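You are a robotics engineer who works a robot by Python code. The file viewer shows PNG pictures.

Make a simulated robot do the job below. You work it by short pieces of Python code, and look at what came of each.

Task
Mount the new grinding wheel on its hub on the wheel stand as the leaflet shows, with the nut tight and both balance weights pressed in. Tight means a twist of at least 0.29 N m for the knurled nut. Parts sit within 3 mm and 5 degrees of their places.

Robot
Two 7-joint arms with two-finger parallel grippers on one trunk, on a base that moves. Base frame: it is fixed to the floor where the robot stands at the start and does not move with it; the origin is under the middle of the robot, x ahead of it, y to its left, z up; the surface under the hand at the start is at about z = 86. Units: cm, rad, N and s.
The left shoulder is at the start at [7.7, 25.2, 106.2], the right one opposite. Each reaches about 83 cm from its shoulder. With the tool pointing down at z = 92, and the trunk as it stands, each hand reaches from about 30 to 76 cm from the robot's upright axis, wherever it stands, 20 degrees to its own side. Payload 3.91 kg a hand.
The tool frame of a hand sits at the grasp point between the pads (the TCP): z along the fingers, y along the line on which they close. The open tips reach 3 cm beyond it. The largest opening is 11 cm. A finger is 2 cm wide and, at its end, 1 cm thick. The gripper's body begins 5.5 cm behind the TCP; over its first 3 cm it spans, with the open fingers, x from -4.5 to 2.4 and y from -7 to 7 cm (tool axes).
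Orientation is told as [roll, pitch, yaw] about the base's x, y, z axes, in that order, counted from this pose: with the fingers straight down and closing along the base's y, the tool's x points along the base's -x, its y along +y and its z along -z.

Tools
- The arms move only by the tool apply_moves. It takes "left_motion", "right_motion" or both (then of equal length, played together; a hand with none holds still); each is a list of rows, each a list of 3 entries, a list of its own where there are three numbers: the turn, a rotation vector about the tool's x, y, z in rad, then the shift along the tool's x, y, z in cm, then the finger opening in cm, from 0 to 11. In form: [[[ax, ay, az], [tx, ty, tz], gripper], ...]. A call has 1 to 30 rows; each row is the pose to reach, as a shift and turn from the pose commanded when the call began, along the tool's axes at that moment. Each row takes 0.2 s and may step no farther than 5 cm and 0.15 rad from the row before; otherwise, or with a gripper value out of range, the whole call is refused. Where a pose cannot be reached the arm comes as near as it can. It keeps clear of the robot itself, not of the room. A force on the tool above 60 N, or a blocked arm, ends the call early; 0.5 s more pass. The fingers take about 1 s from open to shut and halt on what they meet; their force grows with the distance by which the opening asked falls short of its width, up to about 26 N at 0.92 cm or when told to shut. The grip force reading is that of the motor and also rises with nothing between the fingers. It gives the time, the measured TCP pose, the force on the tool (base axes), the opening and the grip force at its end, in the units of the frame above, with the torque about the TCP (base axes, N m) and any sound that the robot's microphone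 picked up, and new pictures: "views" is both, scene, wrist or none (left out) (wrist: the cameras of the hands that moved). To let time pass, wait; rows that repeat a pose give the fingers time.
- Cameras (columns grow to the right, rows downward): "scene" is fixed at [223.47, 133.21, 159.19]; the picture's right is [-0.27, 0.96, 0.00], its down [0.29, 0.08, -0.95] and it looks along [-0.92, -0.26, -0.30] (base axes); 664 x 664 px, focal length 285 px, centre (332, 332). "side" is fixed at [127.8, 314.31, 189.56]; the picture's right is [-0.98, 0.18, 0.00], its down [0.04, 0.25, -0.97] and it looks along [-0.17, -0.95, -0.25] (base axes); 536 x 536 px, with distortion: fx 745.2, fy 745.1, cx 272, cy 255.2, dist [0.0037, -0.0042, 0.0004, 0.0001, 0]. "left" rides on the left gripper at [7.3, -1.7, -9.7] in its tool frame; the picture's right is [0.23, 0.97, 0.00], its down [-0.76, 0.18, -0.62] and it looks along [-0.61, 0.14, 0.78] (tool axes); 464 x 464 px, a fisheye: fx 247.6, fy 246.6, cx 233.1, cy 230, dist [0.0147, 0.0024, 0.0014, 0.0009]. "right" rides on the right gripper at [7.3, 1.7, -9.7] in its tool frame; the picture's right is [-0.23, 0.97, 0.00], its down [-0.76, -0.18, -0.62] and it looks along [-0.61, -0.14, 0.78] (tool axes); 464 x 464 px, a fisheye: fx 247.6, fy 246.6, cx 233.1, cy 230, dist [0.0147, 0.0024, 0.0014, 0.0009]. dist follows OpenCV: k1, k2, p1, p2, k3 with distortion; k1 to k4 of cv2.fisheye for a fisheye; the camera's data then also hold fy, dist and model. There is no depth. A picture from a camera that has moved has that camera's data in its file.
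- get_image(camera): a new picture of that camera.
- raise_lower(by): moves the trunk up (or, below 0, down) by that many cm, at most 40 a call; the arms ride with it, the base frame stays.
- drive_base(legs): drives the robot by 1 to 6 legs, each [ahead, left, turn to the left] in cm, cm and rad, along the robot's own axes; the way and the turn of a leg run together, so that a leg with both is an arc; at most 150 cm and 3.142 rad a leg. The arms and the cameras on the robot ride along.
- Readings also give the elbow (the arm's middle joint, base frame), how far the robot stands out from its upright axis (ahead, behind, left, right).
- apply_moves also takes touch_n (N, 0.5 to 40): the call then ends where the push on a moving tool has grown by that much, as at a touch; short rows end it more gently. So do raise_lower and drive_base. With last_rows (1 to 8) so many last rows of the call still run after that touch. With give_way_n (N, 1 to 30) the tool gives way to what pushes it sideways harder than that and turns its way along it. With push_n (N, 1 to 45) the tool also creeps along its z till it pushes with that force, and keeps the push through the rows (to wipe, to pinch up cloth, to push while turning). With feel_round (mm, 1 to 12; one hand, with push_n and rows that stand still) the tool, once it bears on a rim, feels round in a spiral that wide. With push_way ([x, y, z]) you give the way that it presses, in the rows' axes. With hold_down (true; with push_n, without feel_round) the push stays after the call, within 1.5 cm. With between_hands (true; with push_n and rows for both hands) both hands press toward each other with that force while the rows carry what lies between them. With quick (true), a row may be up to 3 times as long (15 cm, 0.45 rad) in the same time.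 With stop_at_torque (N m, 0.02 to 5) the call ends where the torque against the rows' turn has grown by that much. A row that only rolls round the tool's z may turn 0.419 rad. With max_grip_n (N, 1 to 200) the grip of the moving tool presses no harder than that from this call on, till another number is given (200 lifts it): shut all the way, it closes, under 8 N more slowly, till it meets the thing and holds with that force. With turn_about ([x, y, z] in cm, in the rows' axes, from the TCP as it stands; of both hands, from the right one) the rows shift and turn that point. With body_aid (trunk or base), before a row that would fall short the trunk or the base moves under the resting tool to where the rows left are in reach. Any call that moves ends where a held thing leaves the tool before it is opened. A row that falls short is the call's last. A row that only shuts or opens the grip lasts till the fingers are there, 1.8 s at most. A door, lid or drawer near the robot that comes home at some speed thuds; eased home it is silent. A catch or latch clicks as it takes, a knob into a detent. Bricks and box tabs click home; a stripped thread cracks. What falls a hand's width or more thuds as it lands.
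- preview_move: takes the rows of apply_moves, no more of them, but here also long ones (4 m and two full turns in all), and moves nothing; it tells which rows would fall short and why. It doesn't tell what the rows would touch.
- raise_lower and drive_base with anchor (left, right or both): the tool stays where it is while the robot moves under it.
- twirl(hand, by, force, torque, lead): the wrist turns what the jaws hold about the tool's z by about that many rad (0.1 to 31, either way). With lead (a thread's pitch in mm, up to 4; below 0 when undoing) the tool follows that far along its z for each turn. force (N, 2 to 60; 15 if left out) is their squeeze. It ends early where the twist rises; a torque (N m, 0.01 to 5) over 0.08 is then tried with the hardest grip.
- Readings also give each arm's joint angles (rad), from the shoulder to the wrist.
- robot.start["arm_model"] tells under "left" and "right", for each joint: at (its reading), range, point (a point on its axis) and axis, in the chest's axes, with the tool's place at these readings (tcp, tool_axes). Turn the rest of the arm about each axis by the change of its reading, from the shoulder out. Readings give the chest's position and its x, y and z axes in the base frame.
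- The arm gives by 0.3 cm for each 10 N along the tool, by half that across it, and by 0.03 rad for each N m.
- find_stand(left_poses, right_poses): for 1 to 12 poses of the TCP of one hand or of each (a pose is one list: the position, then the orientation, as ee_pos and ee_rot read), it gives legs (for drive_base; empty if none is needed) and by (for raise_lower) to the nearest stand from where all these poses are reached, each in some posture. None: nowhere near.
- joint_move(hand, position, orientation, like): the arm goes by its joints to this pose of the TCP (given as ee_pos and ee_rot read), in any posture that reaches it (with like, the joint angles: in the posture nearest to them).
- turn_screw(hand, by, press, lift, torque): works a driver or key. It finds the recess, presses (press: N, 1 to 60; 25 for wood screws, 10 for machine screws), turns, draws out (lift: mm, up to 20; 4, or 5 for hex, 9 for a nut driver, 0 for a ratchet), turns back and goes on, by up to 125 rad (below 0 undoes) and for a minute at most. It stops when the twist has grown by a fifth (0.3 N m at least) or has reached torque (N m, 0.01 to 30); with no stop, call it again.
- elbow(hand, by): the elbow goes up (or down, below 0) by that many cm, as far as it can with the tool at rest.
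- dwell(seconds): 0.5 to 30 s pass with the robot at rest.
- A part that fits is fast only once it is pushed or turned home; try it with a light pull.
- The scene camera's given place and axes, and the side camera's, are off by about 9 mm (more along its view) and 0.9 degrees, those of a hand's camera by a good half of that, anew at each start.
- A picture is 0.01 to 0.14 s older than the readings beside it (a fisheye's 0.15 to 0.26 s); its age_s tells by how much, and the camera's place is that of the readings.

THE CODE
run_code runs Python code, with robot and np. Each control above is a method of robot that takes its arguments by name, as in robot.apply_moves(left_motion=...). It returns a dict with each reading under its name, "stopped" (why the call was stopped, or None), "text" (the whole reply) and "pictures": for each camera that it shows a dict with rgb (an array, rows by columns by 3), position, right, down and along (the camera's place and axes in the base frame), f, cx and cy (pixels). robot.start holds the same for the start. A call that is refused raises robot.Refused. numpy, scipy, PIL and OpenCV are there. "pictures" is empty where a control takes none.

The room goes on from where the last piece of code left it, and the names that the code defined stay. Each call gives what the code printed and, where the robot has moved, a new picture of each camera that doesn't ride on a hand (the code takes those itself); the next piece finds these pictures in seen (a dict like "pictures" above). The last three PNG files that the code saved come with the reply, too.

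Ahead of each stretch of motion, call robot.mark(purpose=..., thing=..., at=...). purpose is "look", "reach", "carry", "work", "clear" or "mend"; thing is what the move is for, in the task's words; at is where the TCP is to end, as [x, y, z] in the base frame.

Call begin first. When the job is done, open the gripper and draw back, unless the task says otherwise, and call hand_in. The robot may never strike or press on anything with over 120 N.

Request:
begin()

```text
The code runs in /workdir/runs/start0.
t: 0.0
left_ee_pos: [40.87, 13.79, 107.87]
left_ee_rot: [-0.001, 0.001, 0.001]
left_wrist_force: [0.3, 0.2, 0.0]
left_wrist_torque: [0.01, 0.03, 0.02]
left_grip_width: 11.0
left_grip_force: 0.0
left_joint angles: [2.313, 0.569, -1.115, 1.957, -1.192, 2.011, -1.634]
left_elbow: [36.56, 40.67, 113.0]
right_ee_pos: [35.05, -50.75, 107.46]
right_ee_rot: [-0.002, -0.003, -0.002]
right_wrist_force: [-0.3, 0.5, 0.7]
right_wrist_torque: [0.0, 0.02, 0.0]
right_grip_width: 11.0
right_grip_force: 0.2
right_joint angles: [0.923, 2.117, -0.161, 1.885, 2.129, -1.628, 0.188]
right_elbow: [4.71, -53.91, 123.14]
trunk travel left (down, up): [-32.5, 18.9]
robot x, y, heading: [0.12, -0.22, 0.002]
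stands out: [46.1, 31.1, 48.2, 61.1]
chest position: [6.0, 0.01, 107.2]
chest axes: [[0.8457, 0.0, -0.5337], [0.0, 1.0, 0.0], [0.5337, 0.0, 0.8457]]
at 0 s; pictures: scene, side
```

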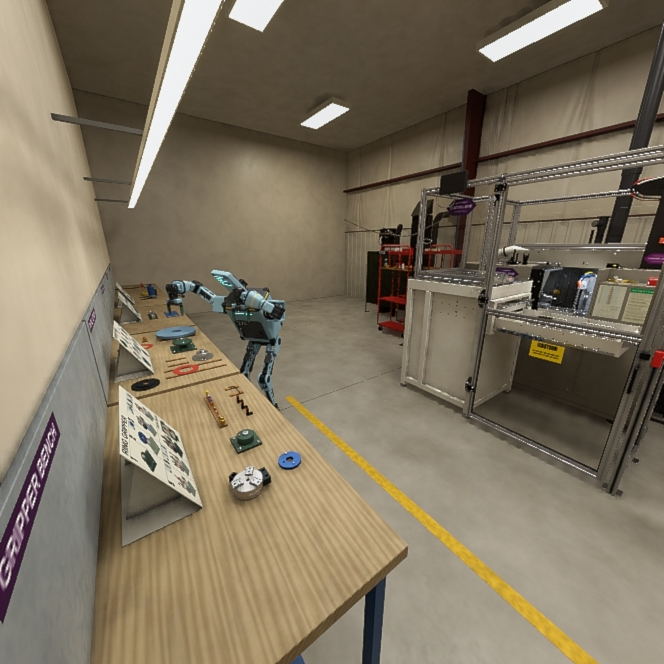

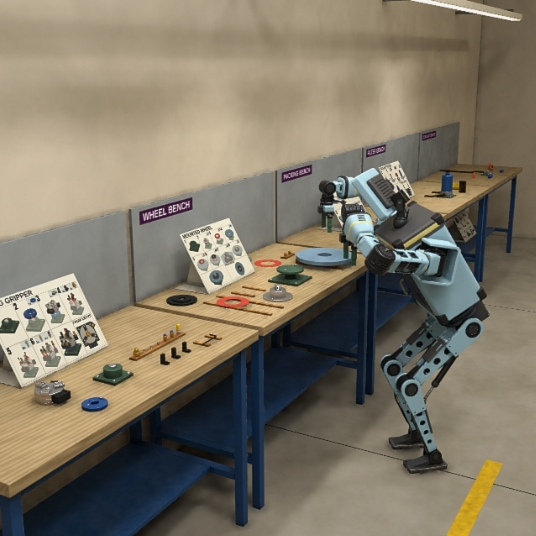

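```python
from PIL import Image
import cv2, os
print(os.getcwd())
print(robot.start.keys())
P={}
for c in ['scene','side','left','right']:
    r=robot.get_image(camera=c)
    p=r['pictures'][c]
    P[c]=p
    print(c,{k:v for k,v in p.items() if k!='rgb'})
def save(img,name,crop=None,s=1):
    im=Image.fromarray(img)
    if crop: im=im.crop(crop)
    if s!=1: im=im.resize((int(im.width*s),int(im.height*s)),Image.LANCZOS)
    im.save(name)
save(P['side']['rgb'],'side.png',(140,200,380,340),5)
save(P['left']['rgb'],'left.png',None,2)
save(P['right']['rgb'],'right.png',None,2)
print(robot.start['arm_model'])
```

```text
/workdir/runs/start0
dict_keys(['stopped', 'text', 't', 'left_ee_pos', 'left_ee_rot', 'left_wrist_force', 'left_wrist_torque', 'left_grip_width', 'left_grip_force', 'left_joint angles', 'left_elbow', 'right_ee_pos', 'right_ee_rot', 'right_wrist_force', 'right_wrist_torque', 'right_grip_width', 'right_grip_force', 'right_joint angles', 'right_elbow', 'trunk travel left (down, up)', 'robot x, y, heading', 'stands out', 'chest position', 'chest axes', 'pictures', 'arm_model'])
scene {'position': array([223.47, 133.21, 159.19]), 'right': array([-0.2709,  0.9626,  0.    ]), 'down': array([ 0.2875,  0.0809, -0.9544]), 'along': array([-0.9187, -0.2585, -0.2986]), 'f': 285.3, 'cx': 332.0, 'cy': 332.0, 'age_s': 0.109}
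side {'position': array([127.8 , 314.31, 189.56]), 'right': array([-0.9844,  0.1759,  0.    ]), 'down': array([ 0.0444,  0.2483, -0.9677]), 'along': array([-0.1702, -0.9526, -0.2522]), 'f': 745.2, 'cx': 272.0, 'cy': 255.2, 'fy': 745.1, 'dist': array([ 0.0037, -0.0042,  0.0004,  0.0001,  0.    ]), 'model': 'radial', 'age_s': 0.074}
left {'position': array([ 33.82,  11.9 , 117.47]), 'right': array([-0.2286,  0.9735,  0.0012]), 'down': array([0.7611, 0.1779, 0.6237]), 'along': array([ 0.6069,  0.1436, -0.7816]), 'f': 247.6, 'cx': 233.1, 'cy': 230.0, 'fy': 246.6, 'dist': array([0.0147, 0.0024, 0.0014, 0.0009]), 'model': 'fisheye', 'age_s': 0.179}
right {'position': array([ 27.83, -49.03, 117.14]), 'right': array([ 2.283e-01,  9.736e-01, -5.000e-04]), 'down': array([ 0.7605, -0.178 ,  0.6244]), 'along': array([ 0.6079, -0.143 , -0.7811]), 'f': 247.6, 'cx': 233.1, 'cy': 230.0, 'fy': 246.6, 'dist': array([0.0147, 0.0024, 0.0014, 0.0009]), 'model': 'fisheye', 'age_s': 0.197}
{'left': {'at': [2.31256, 0.56915, -1.11439, 1.95599, -1.19241, 2.00992, -1.63293], 'range': [[-1.15192, 2.96706], [-0.40143, 2.56563], [-2.56563, 2.56563], [0.03491, 2.51327], [-2.86234, 2.86234], [-2.00713, 2.00713], [-3.00197, 3.00197]], 'point': [[2.0, 18.2, 0.0], [2.0, 25.2, 0.0], [8.2, 30.58, 5.68], [22.84, 40.87, 20.9], [22.88, 32.63, 27.05], [19.14, 13.76, 35.2], [22.08, 13.76, 30.54]], 'axis': [[0.0, -1.0, 0.0], [-0.6756, 0.0, 0.7372], [-0.621, -0.5389, -0.5692], [0.7816, -0.3712, -0.5014], [0.1788, 0.9033, -0.39], [0.8441, 0.0629, 0.5325], [-0.5336, 0.0001, 0.8457]], 'slides': [False, False, False, False, False, False, False], 'tcp': [29.28, 13.76, 19.13], 'tool_axes': [[-0.8457, -0.0008, -0.5336], [-0.0006, 1.0, -0.0005], [0.5336, -0.0001, -0.8457]]}, 'right': {'at': [0.92258, 2.11726, -0.15987, 1.88513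, 2.12983, -1.62839, 0.1885], 'range': [[-1.15192, 2.96706], [-0.40143, 2.56563], [-2.56563, 2.56563], [0.03491, 2.51327], [-2.86234, 2.86234], [-2.00713, 2.00713], [-3.00197, 3.00197]], 'point': [[2.0, -18.2, 0.0], [2.0, -25.2, 0.0], [-2.14, -33.73, 3.13], [-9.67, -53.88, 12.56], [-2.35, -54.57, 19.74], [14.32, -50.7, 31.72], [17.26, -50.7, 27.07]], 'axis': [[0.0, -1.0, 0.0], [-0.6038, 0.0, -0.7971], [-0.4142, -0.8544, 0.3137], [-0.5763, 0.513, 0.6362], [0.798, 0.1856, 0.5733], [0.1564, -0.9826, 0.1003], [0.535, -0.0011, -0.8448]], 'slides': [False, False, False, False, False, False, False], 'tcp': [24.48, -50.72, 15.67], 'tool_axes': [[-0.8448, 0.0015, -0.535], [0.0019, 1.0, -0.0001], [0.535, -0.0011, -0.8448]]}}
at 0 s; pictures: side.png, left.png, right.png
```

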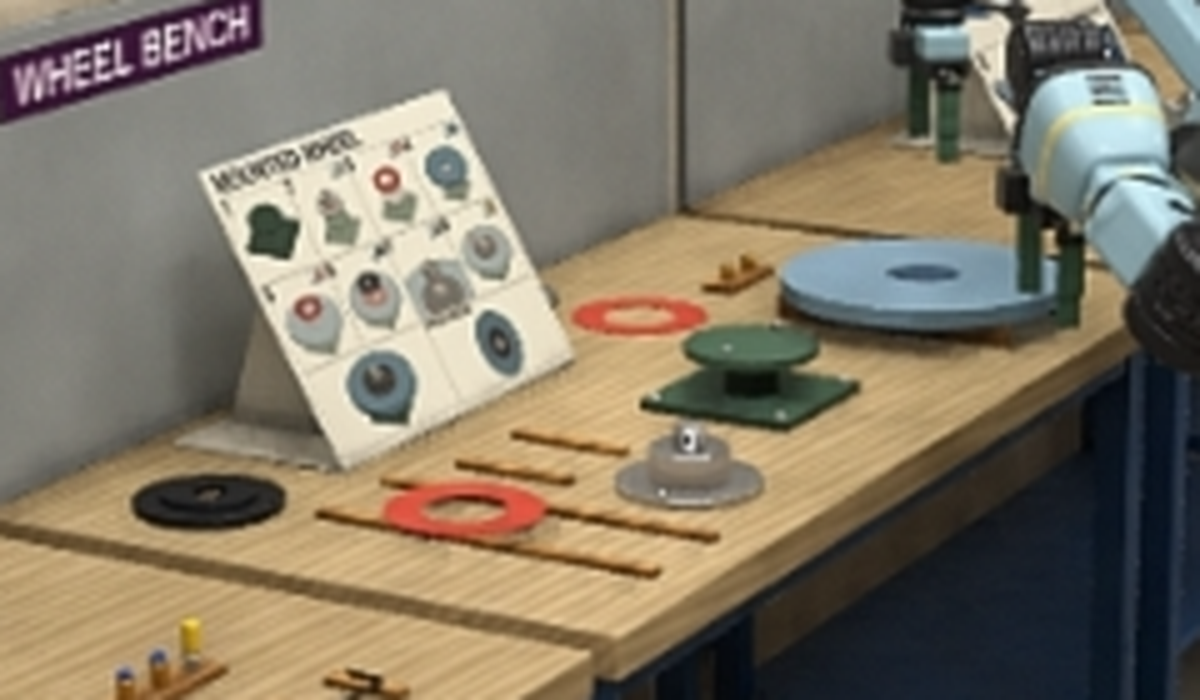

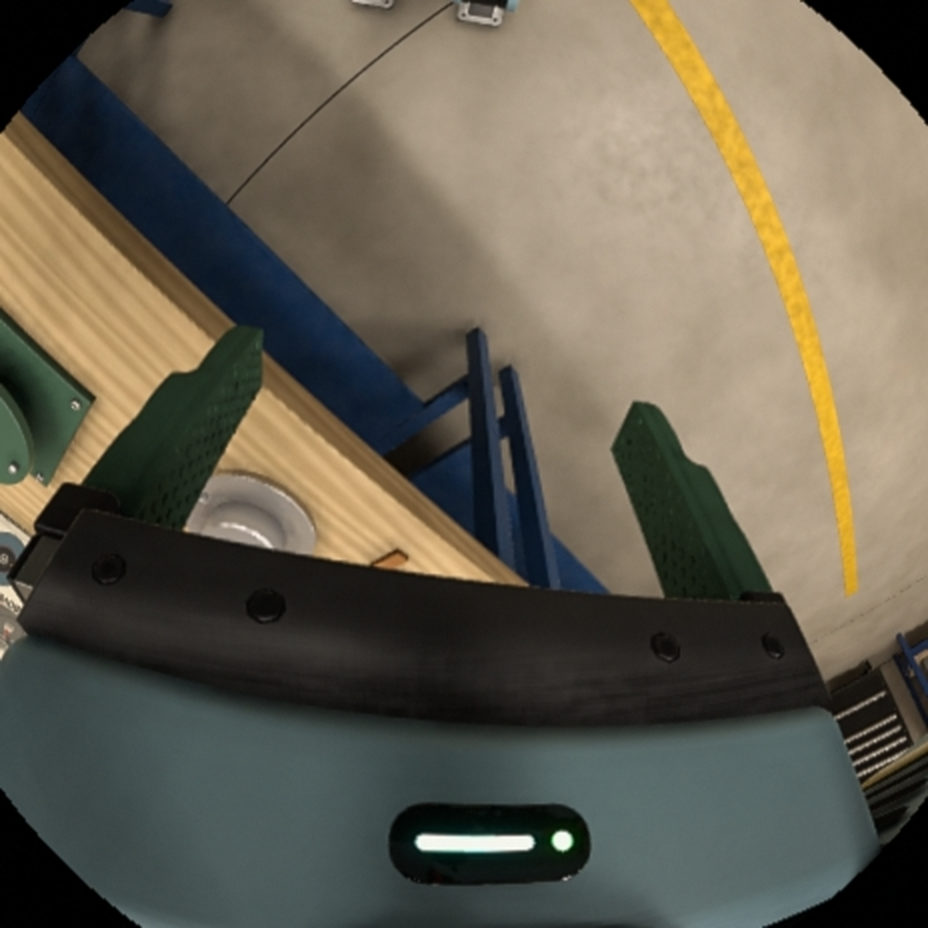

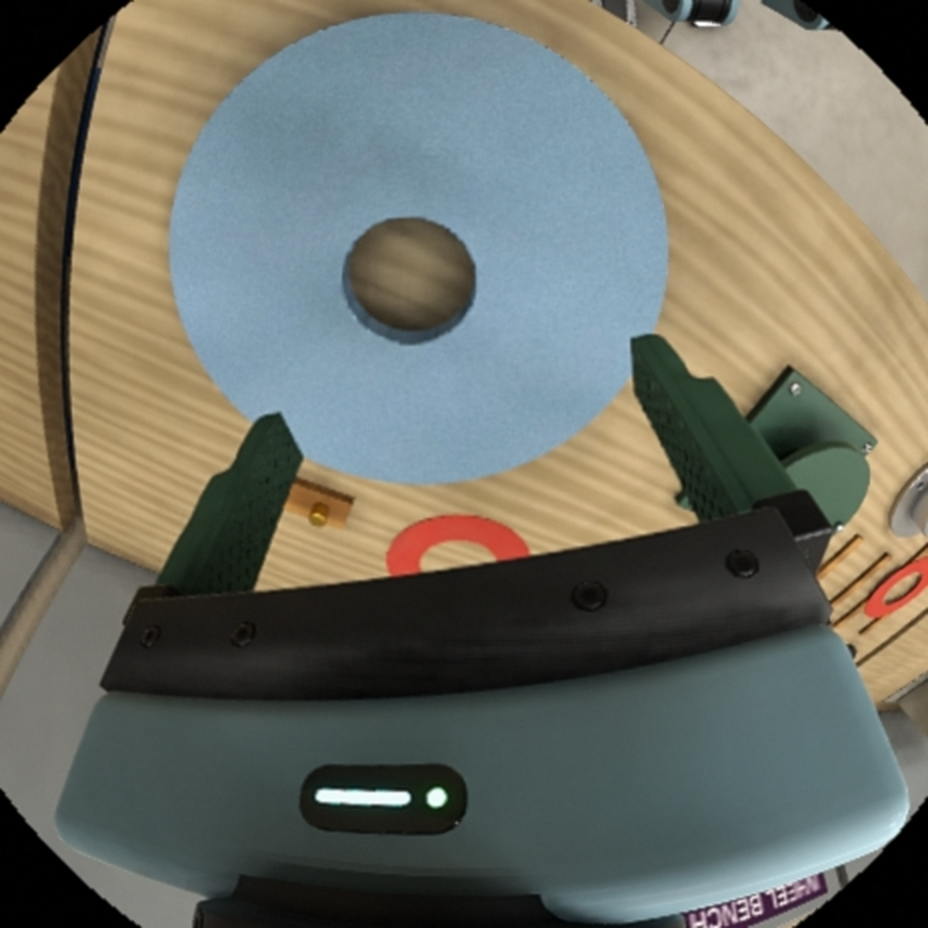

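```python
from scipy.spatial.transform import Rotation as Rot
def cam_R(p): return np.array([p['right'],p['down'],p['along']],float)
def proj(p,X):
    X=np.asarray(X,float); sh=X.shape[:-1]
    Y=(X.reshape(-1,3)-p['position'])@cam_R(p).T
    fx=p['f'];fy=p.get('fy',fx)
    if p.get('model')=='fisheye':
        r=np.hypot(Y[:,0],Y[:,1]); th=np.arctan2(r,Y[:,2]); k=p['dist']
        td=th*(1+k[0]*th**2+k[1]*th**4+k[2]*th**6+k[3]*th**8)
        s=td/np.maximum(r,1e-9)
        u=fx*Y[:,0]*s+p['cx']; v=fy*Y[:,1]*s+p['cy']
    else:
        z=np.where(Y[:,2]>1e-3,Y[:,2],1e-3)
        x=Y[:,0]/z;y=Y[:,1]/z
        if 'dist' in p:
            k1,k2,p1,p2,k3=p['dist']; r2=x*x+y*y
            rad=1+k1*r2+k2*r2**2+k3*r2**3
            x,y=x*rad+2*p1*x*y+p2*(r2+2*x*x), y*rad+p1*(r2+2*y*y)+2*p2*x*y
        u=fx*x+p['cx'];v=fy*y+p['cy']
    return np.stack([u,v],-1).reshape(sh+(2,))
def ray(p,uv):
    uv=np.asarray(uv,float).reshape(-1,2)
    fx=p['f'];fy=p.get('fy',fx)
    x=(uv[:,0]-p['cx'])/fx;y=(uv[:,1]-p['cy'])/fy
    if p.get('model')=='fisheye':
        td=np.hypot(x,y);th=td.copy();k=p['dist']
        for i in range(20): th=td/(1+k[0]*th**2+k[1]*th**4+k[2]*th**6+k[3]*th**8)
        s=np.sin(th)/np.maximum(td,1e-9)
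        d=np.stack([x*s,y*s,np.cos(th)],-1)
    else:
        if 'dist' in p:
            q=cv2.undistortPoints(np.stack([x,y],-1).reshape(-1,1,2),np.eye(3),np.array(p['dist'])).reshape(-1,2);x,y=q.T
        d=np.stack([x,y,np.ones_like(x)],-1); d/=np.linalg.norm(d,axis=1)[:,None]
    return d@cam_R(p)
def onz(p,uv,z):
    d=ray(p,uv); t=(z-p['position'][2])/d[:,2]
    return p['position']+d*t[:,None]
def avg(c,n=8):
    ps=[robot.get_image(camera=c)['pictures'][c] for i in range(n)]
    p=dict(ps[-1]); p['rgb']=np.mean([q['rgb'].astype(np.float32) for q in ps],0).round().astype(np.uint8)
    p['sd']=float(np.std([q['rgb'].astype(np.float32) for q in ps],0).mean())
    return p
def ortho(p,x0,x1,y0,y1,z,s=10,grid=5):
    # picture: up=+x, left=+y
    xs=np.arange(x1,x0,-1/s); ys=np.arange(y1,y0,-1/s)
    X,Y=np.meshgrid(xs,ys,indexing='ij')
    uv=proj(p,np.stack([X,Y,np.full_like(X,z)],-1)).astype(np.float32)
    im=cv2.remap(p['rgb'],uv[...,0],uv[...,1],cv2.INTER_CUBIC)
    if grid:
        im=im.copy()
        ov=im.copy()
        for x in np.arange(np.ceil(x0/grid)*grid,x1,grid):
            r=int(round((x1-x)*s)); cv2.line(ov,(0,r),(im.shape[1],r),(255,255,255),1)
        for y in np.arange(np.ceil(y0/grid)*grid,y1,grid):
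            c=int(round((y1-y)*s)); cv2.line(ov,(c,0),(c,im.shape[0]),(255,255,255),1)
        im=cv2.addWeighted(im,0.7,ov,0.3,0)
        for x in np.arange(np.ceil(x0/grid)*grid,x1,grid):
            r=int(round((x1-x)*s)); cv2.putText(im,'%g'%x,(2,r-2),0,0.4,(255,255,0),1)
        for y in np.arange(np.ceil(y0/grid)*grid,y1,grid):
            c=int(round((y1-y)*s)); cv2.putText(im,'%g'%y,(c+2,12),0,0.4,(0,255,255),1)
    return im
for c in P: P[c]=avg(c,12); print(c,P[c]['sd'])
save(ortho(P['side'],0,120,-90,40,86,8,10),'o_side.png')
save(ortho(P['right'],0,120,-90,40,86,8,10),'o_right.png')
save(P['scene']['rgb'],'scene.png',(100,280,260,420),6)
```

```text
scene 0.7162166833877563
side 0.7168580889701843
left 3.565951108932495
right 4.991928577423096
at 0 s; pictures: o_side.png, o_right.png, scene.png
```

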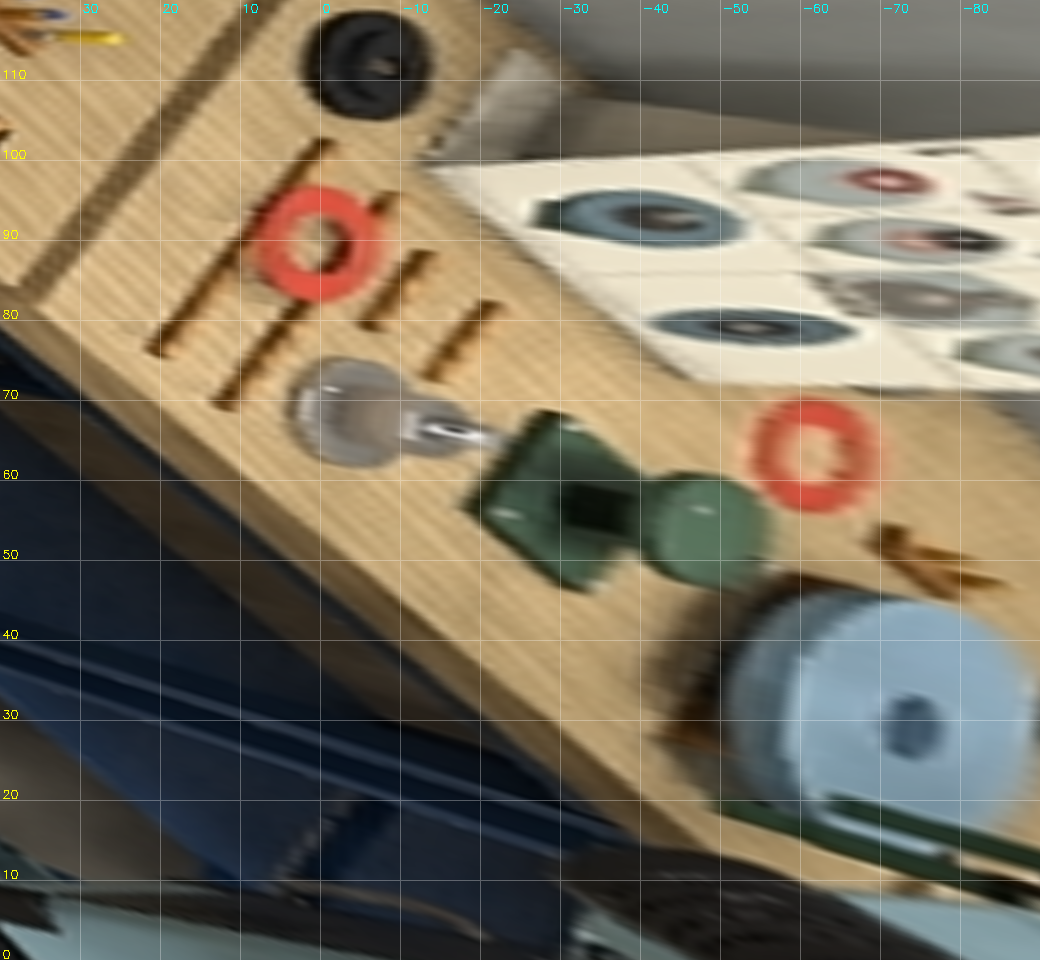

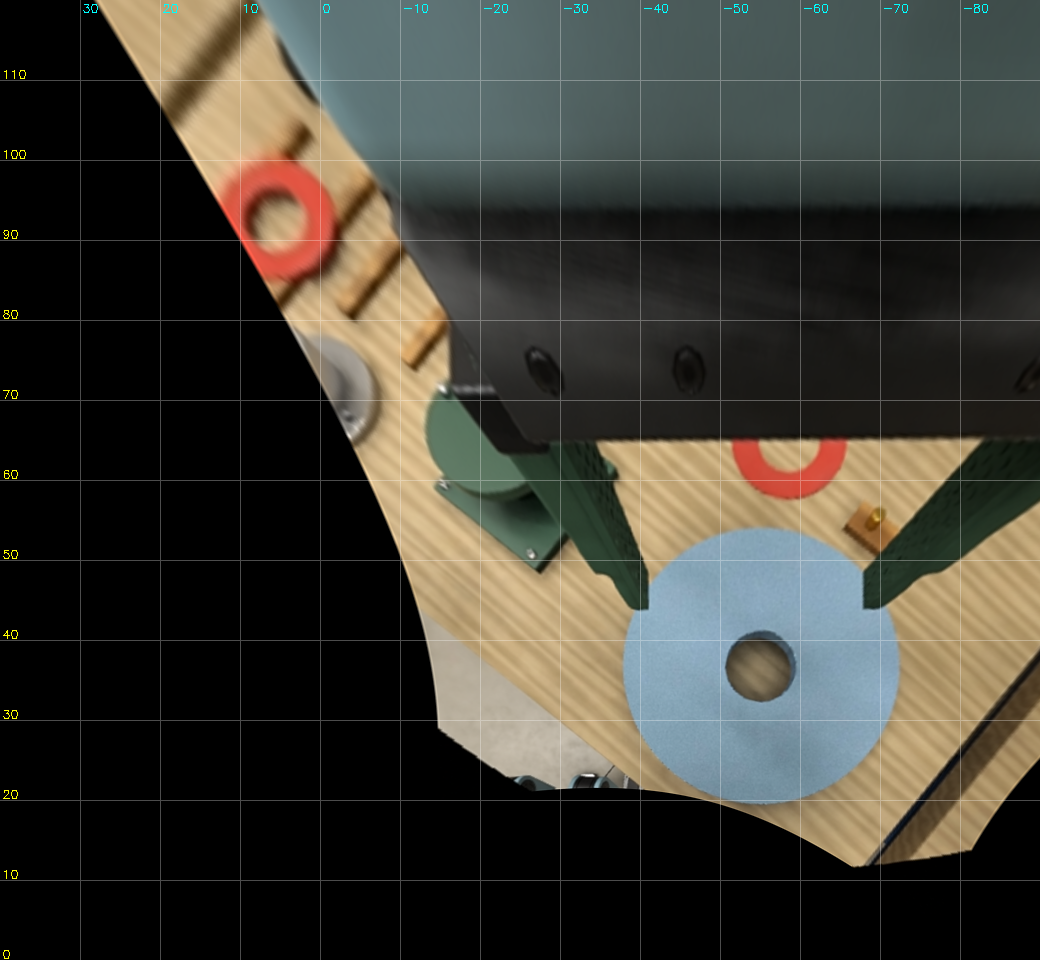

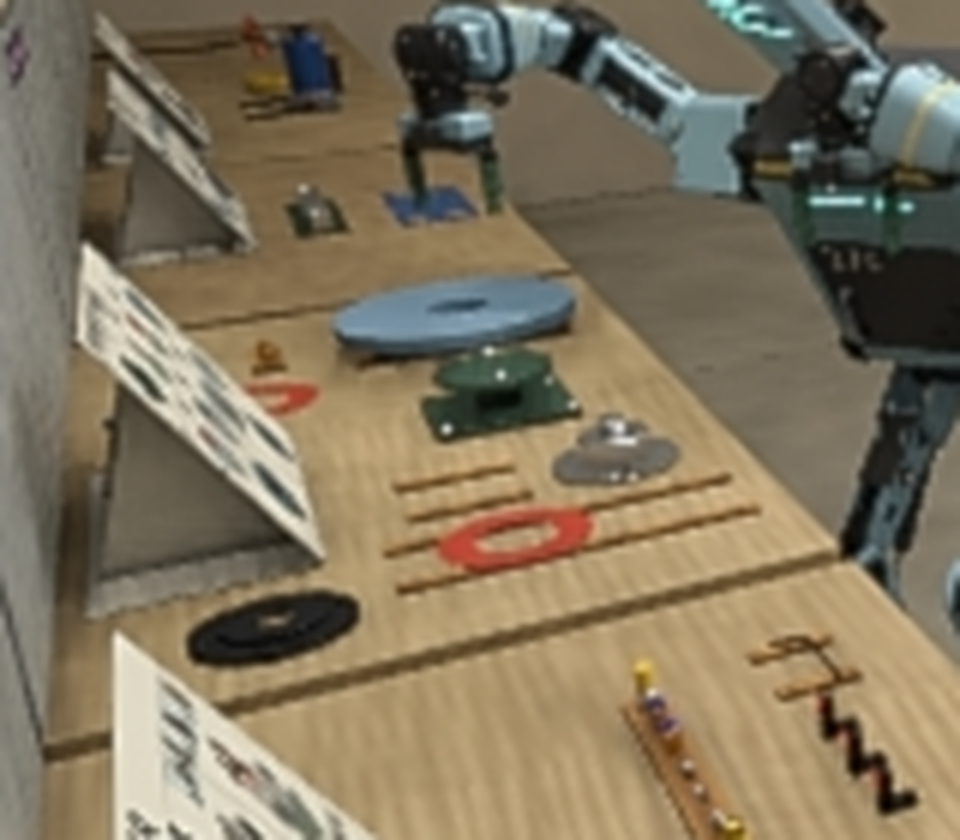

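```python
src=np.float32([[199/5+140,172/5+200],[443/5+140,90/5+200],[574/5+140,358/5+200],[343/5+140,468/5+200]])-0.5
M=cv2.getPerspectiveTransform(src,np.float32([[0,0],[1100,0],[1100,900],[0,900]])+50)
save(cv2.warpPerspective(P['side']['rgb'],M,(1200,1000),flags=cv2.INTER_LANCZOS4),'leaf.png')
save(P['side']['rgb'],'side.png',(225,235,325,295),11)
save(P['side']['rgb'],'side2.png',(155,270,305,340),8)
```

```text
at 0 s; pictures: leaf.png, side.png, side2.png
```

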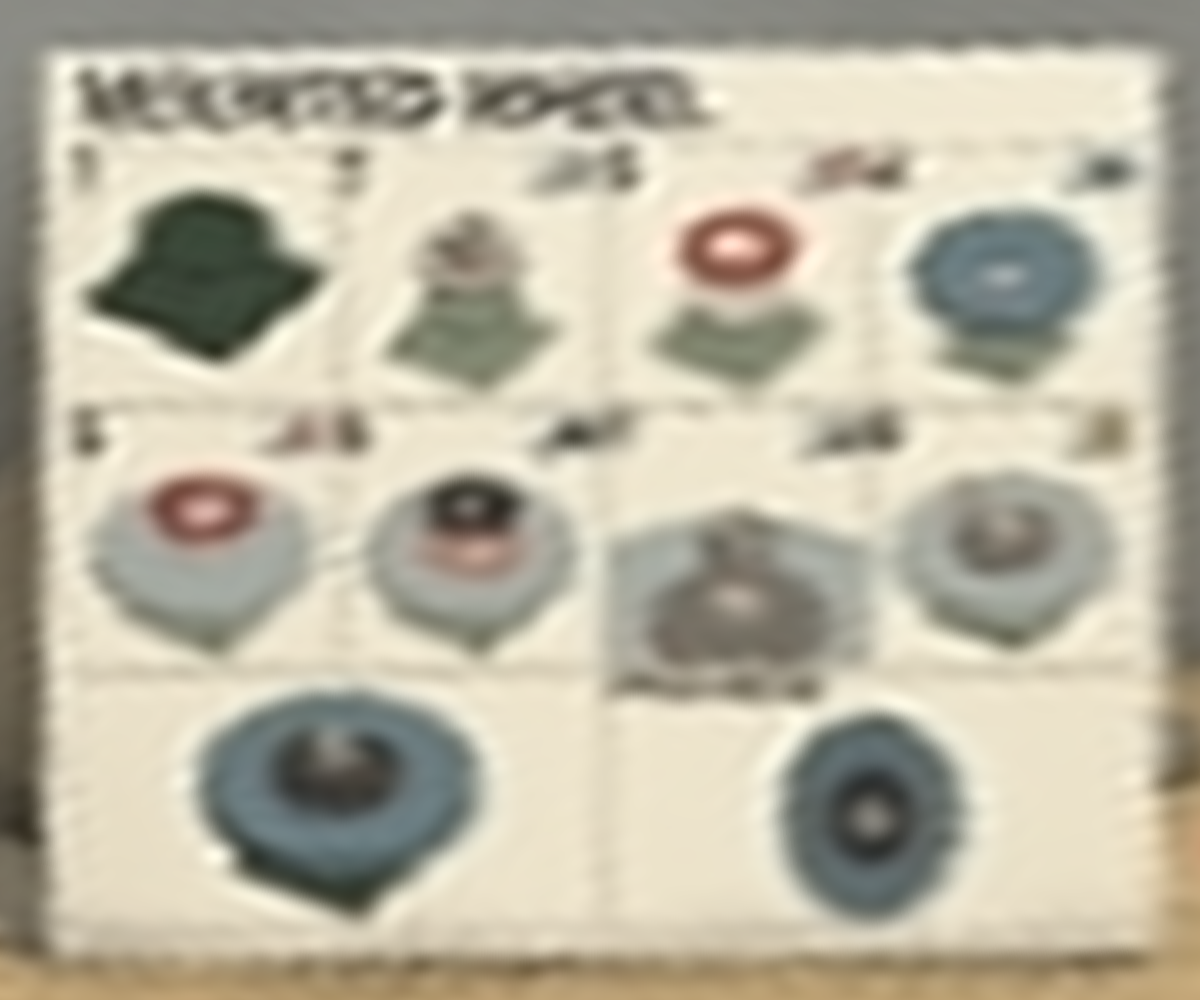

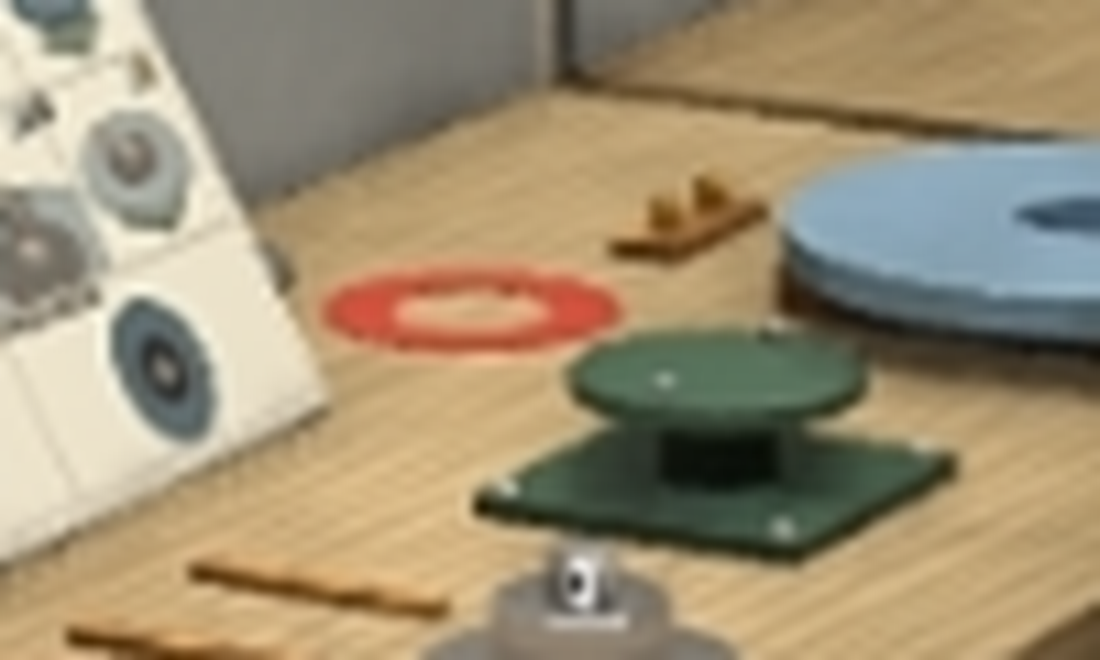

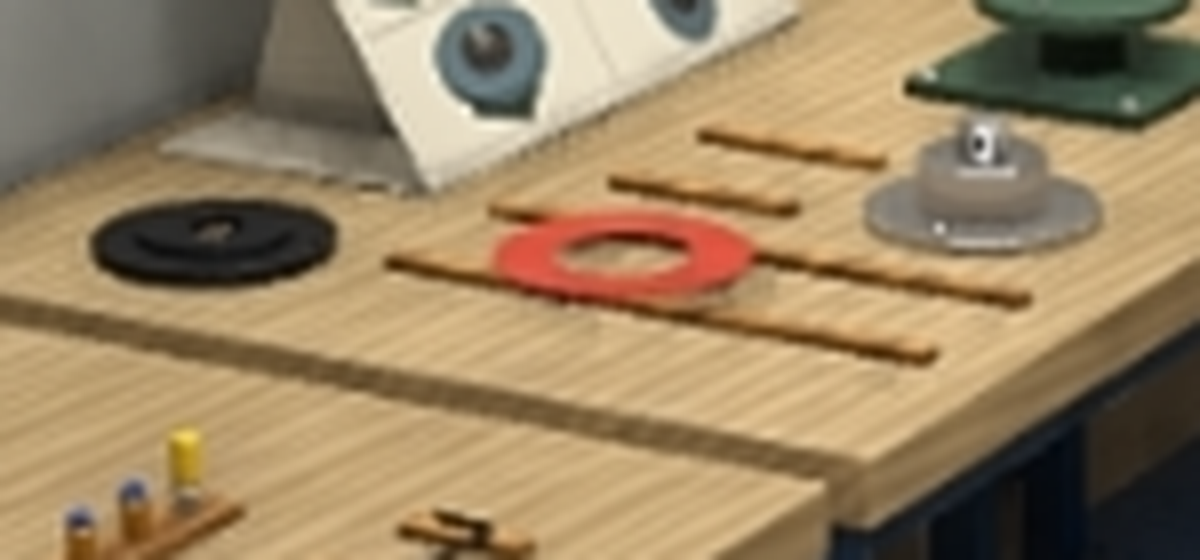

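```python
r=robot.get_image(camera='left'); print({k:v for k,v in r.items() if k!='pictures'})
save(P['left']['rgb'],'left.png',(0,130,232,330),5)
save(P['right']['rgb'],'right.png',(300,160,464,340),6)
save(P['side']['rgb'],'side.png',(300,160,500,490),3)
```

```text
{'stopped': None, 'text': 'taken', 'taken': ''}
at 0 s; pictures: left.png, right.png, side.png
```

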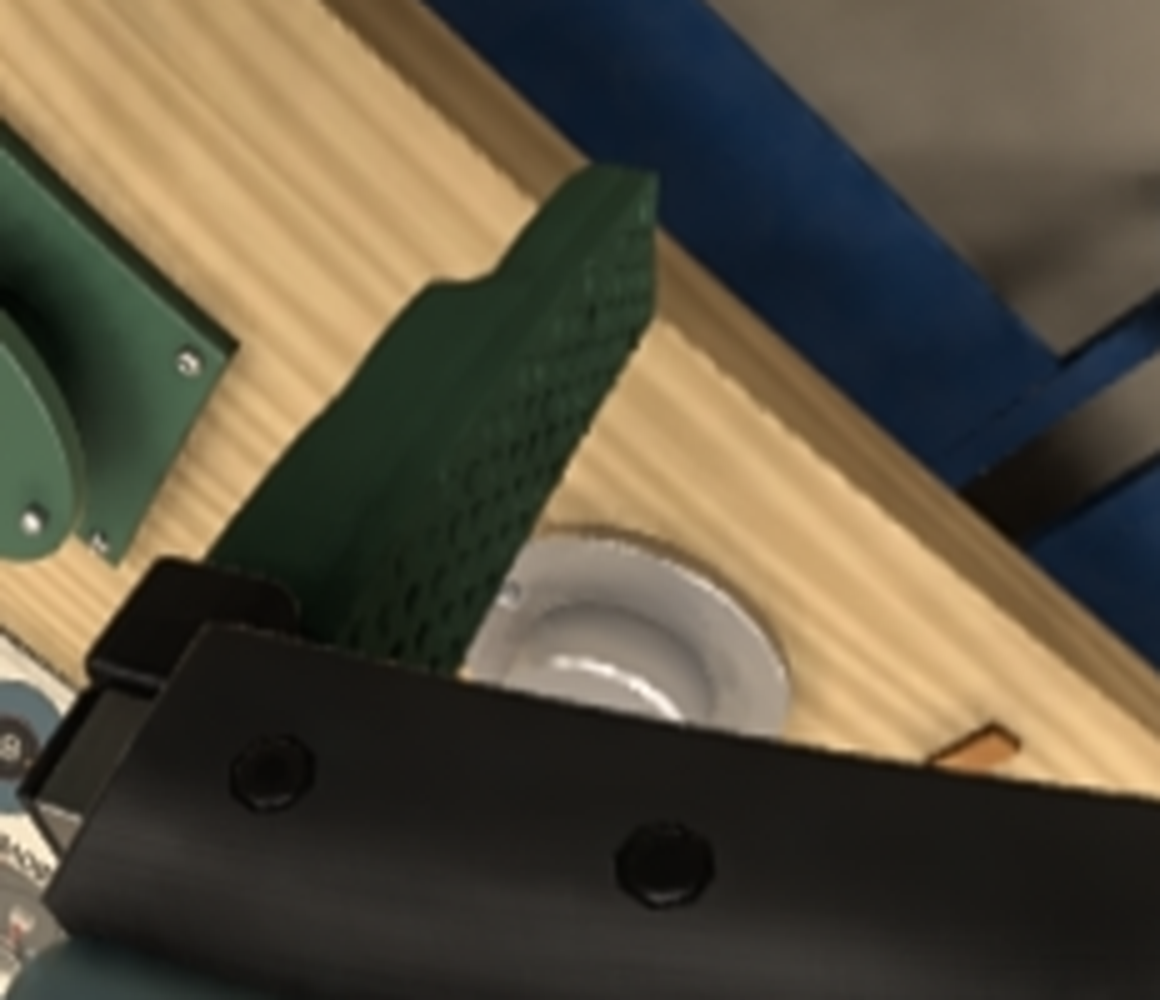

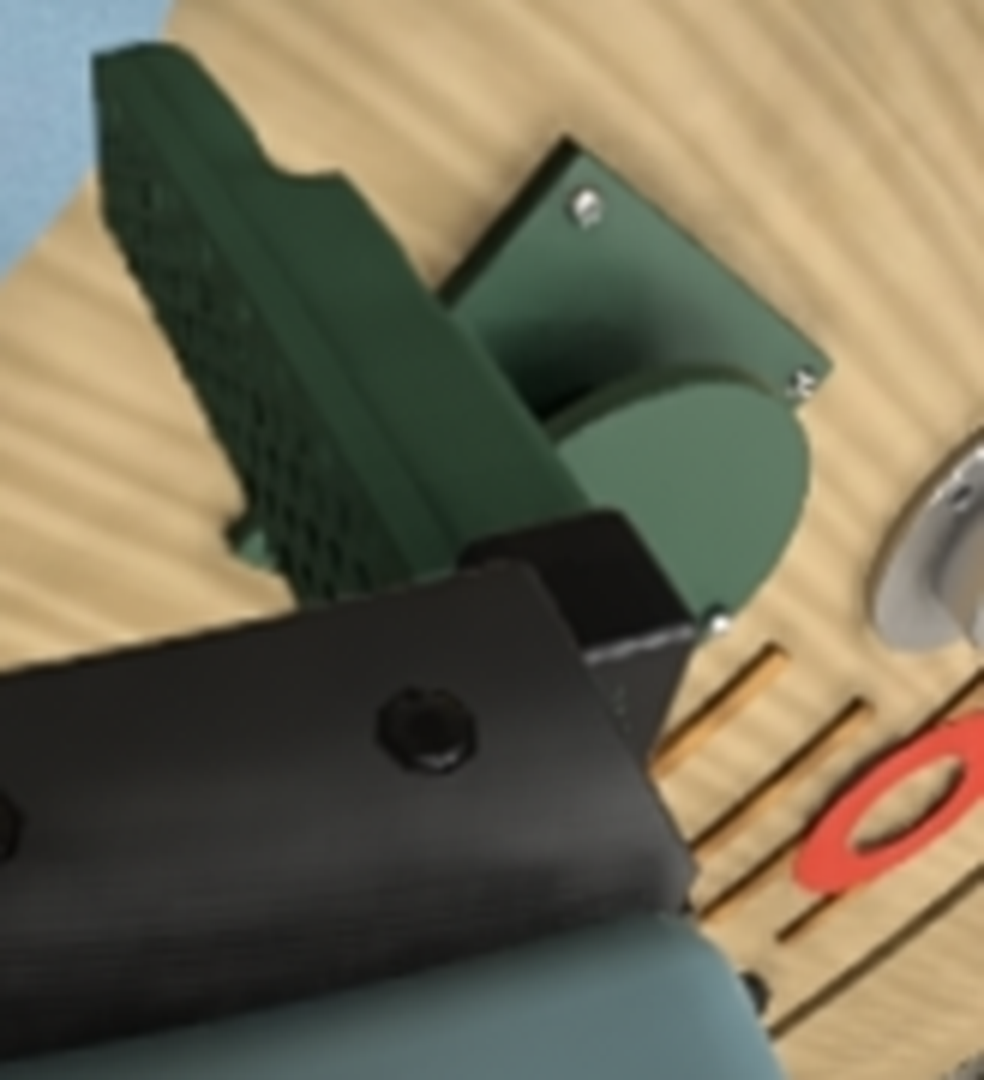

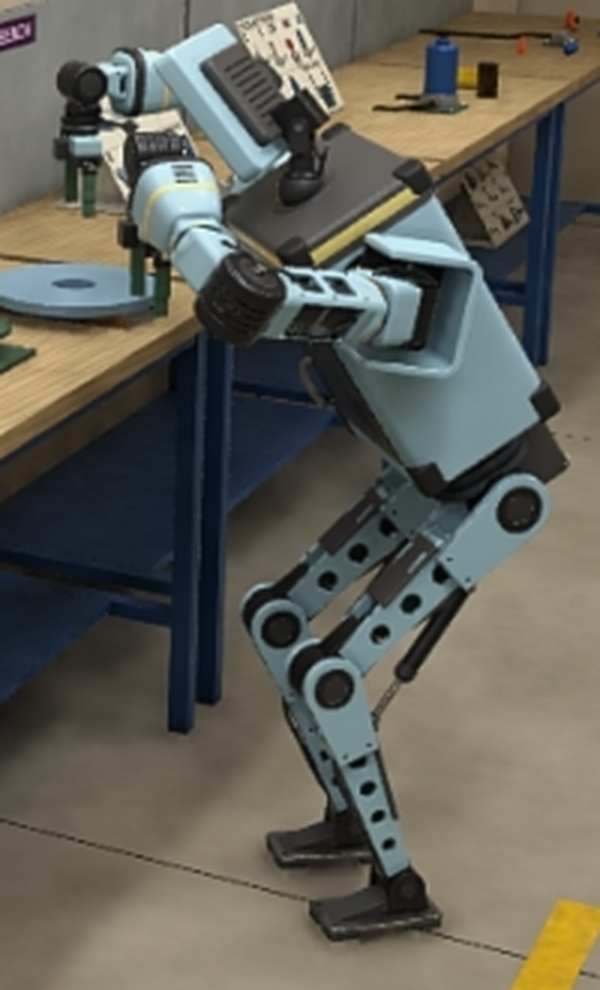

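```python
def ony(p,uv,y):
    d=ray(p,uv); t=(y-p['position'][1])/d[:,1]
    return p['position']+d*t[:,None]
np.set_printoptions(precision=2,suppress=True,linewidth=160)
print('knee',ony(P['side'],[395,383],12),'toe',ony(P['side'],[403.3,461.7],12),'chest',ony(P['side'],[403,277],0),ony(P['side'],[403,277],-12),'handle',ony(P['side'],[401,288],0),'head',ony(P['side'],[352,176],0))
from scipy.optimize import least_squares
def corr(p,c):
    q=dict(p); R=cam_R(p); Rn=Rot.from_rotvec(c[:3]).as_matrix()@R
    q['position']=p['position']+R.T@c[3:6]; q['right'],q['down'],q['along']=Rn
    return q
obs={'S1':{'right':(397.8,194.2),'side':(309.1,275.5)},
'S2':{'right':(433.8,223.7),'left':(37.6,202),'side':(296.2,282.9),'scene':(195.3,347.8)},
'S3':{'left':(20,238.6),'side':(271.1,279.3),'scene':(174.3,351.7)},
'pin1':{'left':(6.6,234.4),'right':(419.5,263.7),'side':(285.5,269.5),'scene':(183.7,342.2)},
'pin2':{'side':(295.5,264.8),'scene':(181.3,338.5)},
'hubhole':{'left':(102,248.4),'right':(460,242.5)},
'wheel':{'right':(205,140.5),'side':(924/5+140,272/5+200),'scene':(458/6+100,305/6+280)},
'ring1':{'right':(906/6+300,802/6+160),'side':(625/8+155,256/8+270),'scene':(516/6+100,537/6+280)},
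'flange':{'side':(213/8+155,228/8+270),'scene':(275/6+100,618/6+280)},
'w1':{'right':(159,257),'side':(665/11+225,205/11+235)},
'r1':{'left':(1008/5,735/5+130),'side':(1025/8+155,297/8+270),'scene':(730/6+100,478/6+280)},
'r3':{'right':(868/6+300,708/6+160),'side':(795/8+155,205/8+270),'scene':(531/6+100,494/6+280)},
'r4':{'right':(786/6+300,657/6+160),'side':(882/8+155,160/8+270),'scene':(513/6+100,467/6+280)},
'stud':{'side':(982/8+155,120/8+270),'scene':(615/6+100,417/6+280)},
'lf_tl':{'side':(199/5+140,172/5+200),'scene':(80/6+100,348/6+280)},
'lf_tr':{'side':(443/5+140,90/5+200),'scene':(87/6+100,245/6+280)},
'lf_bl':{'side':(343/5+140,468/5+200),'scene':(325/6+100,558/6+280)},
'corner':{'side':(865/8+155,460/8+270),'scene':(836/6+100,552/6+280)},
}
cams=['scene','side','left','right']; names=list(obs)
def tri(ps,uvs):
    A=np.zeros((3,3));b=np.zeros(3)
    for p,uv in zip(ps,uvs):
        d=ray(p,uv)[0];M=np.eye(3)-np.outer(d,d);A+=M;b+=M@p['position']
    return np.linalg.solve(A,b)
X0=np.array([tri([P[c] for c in obs[n]],list(obs[n].values())) for n in names])
def res(x):
    C={c:corr(P[c],x[6*i:6*i+6]) for i,c in enumerate(cams)}
    X=x[24:].reshape(-1,3);r=[]
    for n,Xn in zip(names,X):
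        for c,uv in obs[n].items(): r+=list((proj(C[c],Xn)-uv)/0.7)
    for i,c in enumerate(cams):
        s=1 if i<2 else 0.55
        r+=list(x[6*i:6*i+3]/(0.01*s))+list(x[6*i+3:6*i+6]/(0.6*s))
    return np.array(r)
s=least_squares(res,np.r_[np.zeros(24),X0.ravel()],loss='soft_l1')
print(s.cost); print(s.x[:24].reshape(4,6)*[57.3,57.3,57.3,1,1,1])
CC={c:s.x[6*i:6*i+6] for i,c in enumerate(cams)}
PT=dict(zip(names,s.x[24:].reshape(-1,3)))
a=np.radians(-38.8); U=np.array([np.cos(a),np.sin(a),0]);V=np.array([-np.sin(a),np.cos(a),0])
for n in names: print(n,PT[n],'uv',np.array([PT[n]@U,PT[n]@V]))
Cs=corr(P['side'],CC['side'])
for nm,uv in dict(nut=(283/11+225,275/11+235),ring2=(472/11+225,311/11+235),lf_br=(574/5+140,358/5+200),w2=(710/11+225,205/11+235)).items():
    X=onz(Cs,uv,86.5)[0];print(nm,X,X@U,X@V)
```

```text
knee [[16.28 12.   46.09]] toe [[10.39 12.    5.17]] chest [[10.27  0.   93.15]] [[  5.79 -12.    89.47]] handle [[11.    0.   87.88]] head [[ 35.94   0.   140.67]]
5.711641857671969
[[-0.68 -0.4  -0.04  0.13 -0.31  0.06]
 [ 0.06  0.22  0.09 -0.08  0.06  0.01]
 [-0.01 -0.12 -0.38  0.04 -0.16  0.13]
 [ 0.05  0.11  0.11 -0.04  0.16 -0.05]]
S1 [ 49.79 -27.5   87.63] uv [56.03  9.77]
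S2 [ 58.26 -16.94  87.46] uv [56.02 23.3 ]
S3 [ 68.98 -25.57  87.38] uv [69.78 23.3 ]
pin1 [ 62.55 -22.38  92.64] uv [62.77 21.75]
pin2 [ 56.03 -30.21  92.67] uv [62.6  11.56]
hubhole [66.8  -4.94 86.96] uv [55.16 38.01]
wheel [ 35.46 -54.1   90.91] uv [ 61.53 -19.95]
ring1 [91.08  4.23 86.69] uv [68.33 60.37]
flange [113.16  -2.95  87.25] uv [90.04 68.61]
w1 [ 53.53 -68.23  88.2 ] uv [ 84.47 -19.63]
r1 [70.49 14.38 86.29] uv [45.92 55.38]
r3 [80.57 -3.49 86.57] uv [64.98 47.76]
r4 [ 74.44 -11.06  86.62] uv [64.94 38.02]
stud [70.37  0.02 92.1 ] uv [54.84 44.11]
lf_tl [112.31 -20.27 112.08] uv [100.23  54.57]
lf_tr [ 86.11 -52.15 112.53] uv [99.78 13.32]
lf_bl [100.5  -10.59  86.51] uv [84.96 54.72]
corner [82.85 35.7  85.54] uv [42.2  79.74]
nut [ 73.08 -65.45  86.5 ] 97.96084550613631 -5.212711429764556
ring2 [ 65.16 -57.37  86.5 ] 86.72565413216634 -3.878180999709348
lf_br [ 74.32 -42.8   86.5 ] 84.73490936811926 13.211715941772152
w2 [ 50.07 -75.18  86.5 ] 86.13143145848207 -27.221297262356874
at 0 s; pictures: none, as the robot has not moved
```

```python
AM=robot.start['arm_model']
R0=np.diag([-1.,1,-1])
def Rtool(rpy): return Rot.from_euler('xyz',rpy).as_matrix()@R0
def rpy_of(R): return Rot.from_matrix(R@R0.T).as_euler('xyz')
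def fk(hand,q,full=False):
    m=AM[hand]; R=np.eye(3); t=np.zeros(3); pts=[]
    for i in range(7):
        ax=np.array(m['axis'][i]);ax/=np.linalg.norm(ax);pt=np.array(m['point'][i])
        pts.append(R@pt+t)
        Ri=Rot.from_rotvec(ax*(q[i]-m['at'][i])).as_matrix()
        t=t+R@(pt-Ri@pt); R=R@Ri
    p=R@np.array(m['tcp'])+t; Rt=R@np.array(m['tool_axes']).T
    return (p,Rt,np.array(pts)) if full else (p,Rt)
Cax=np.array(robot.start['chest axes']).T; Cp=np.array(robot.start['chest position'])
for h in ['left','right']:
    p,Rt,pts=fk(h,robot.start[h+'_joint angles'],True); print(Cp+Cax@p,rpy_of(Cax@Rt)); print(Cp+pts@Cax.T)
HD=a
def W(u,v,z): return u*U+v*V+np.array([0,0,z])
def UV(X): X=np.asarray(X); return np.stack([X@U,X@V,X[...,2]],-1)
def pose(u,v,z,yaw=0): return list(W(u,v,z))+[0,0,HD+yaw]
Ls=[pose(55,44,90),pose(62.8,16.6,97),pose(68,55,88.5),pose(61.5,-4,91),pose(62.8,32.6,98),pose(90,68.6,89.5)]
Rs=[pose(61.5,-36,91),pose(62.8,0.6,98),pose(87,-9,89),pose(98,-5,89.5),pose(84.5,-22,90.5),pose(62.8,16.6,102)]
for L,R_ in [(Ls,Rs),(Ls[:5],Rs[:2]),(None,Rs[2:]),(Ls[5:],None)]:
    kw={}
    if L: kw['left_poses']=L
    if R_: kw['right_poses']=R_
    r=robot.find_stand(**kw); print(r['text'])
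```

```text
[ 40.94  13.79 107.74] [ 0.  0. -0.]
[[  7.69  18.21 106.13]
 [  7.69  25.21 106.13]
 [ 15.97  30.59 107.63]
 [ 36.47  40.87 112.7 ]
 [ 39.78  32.63 117.87]
 [ 40.94  13.75 126.74]
 [ 40.94  13.76 121.23]]
[ 35.07 -50.74 107.36] [-0. -0. -0.]
[[  7.69 -18.19 106.13]
 [  7.69 -25.19 106.13]
 [  5.86 -33.72 110.99]
 [  4.52 -53.88 122.97]
 [ 14.54 -54.57 125.13]
 [ 35.04 -50.72 126.36]
 [ 35.04 -50.72 120.86]]
legs: None
by: None
legs: [[22.5, -15.0, 0.0], [0.0, 0.0, -0.524]]
by: 0.0
legs: [[22.5, -7.5, 0.0]]
by: 0.0
legs: [[45.0, 15.0, 0.0], [0.0, 0.0, -1.047]]
by: 0.0
at 0 s; pictures: scene, side
```

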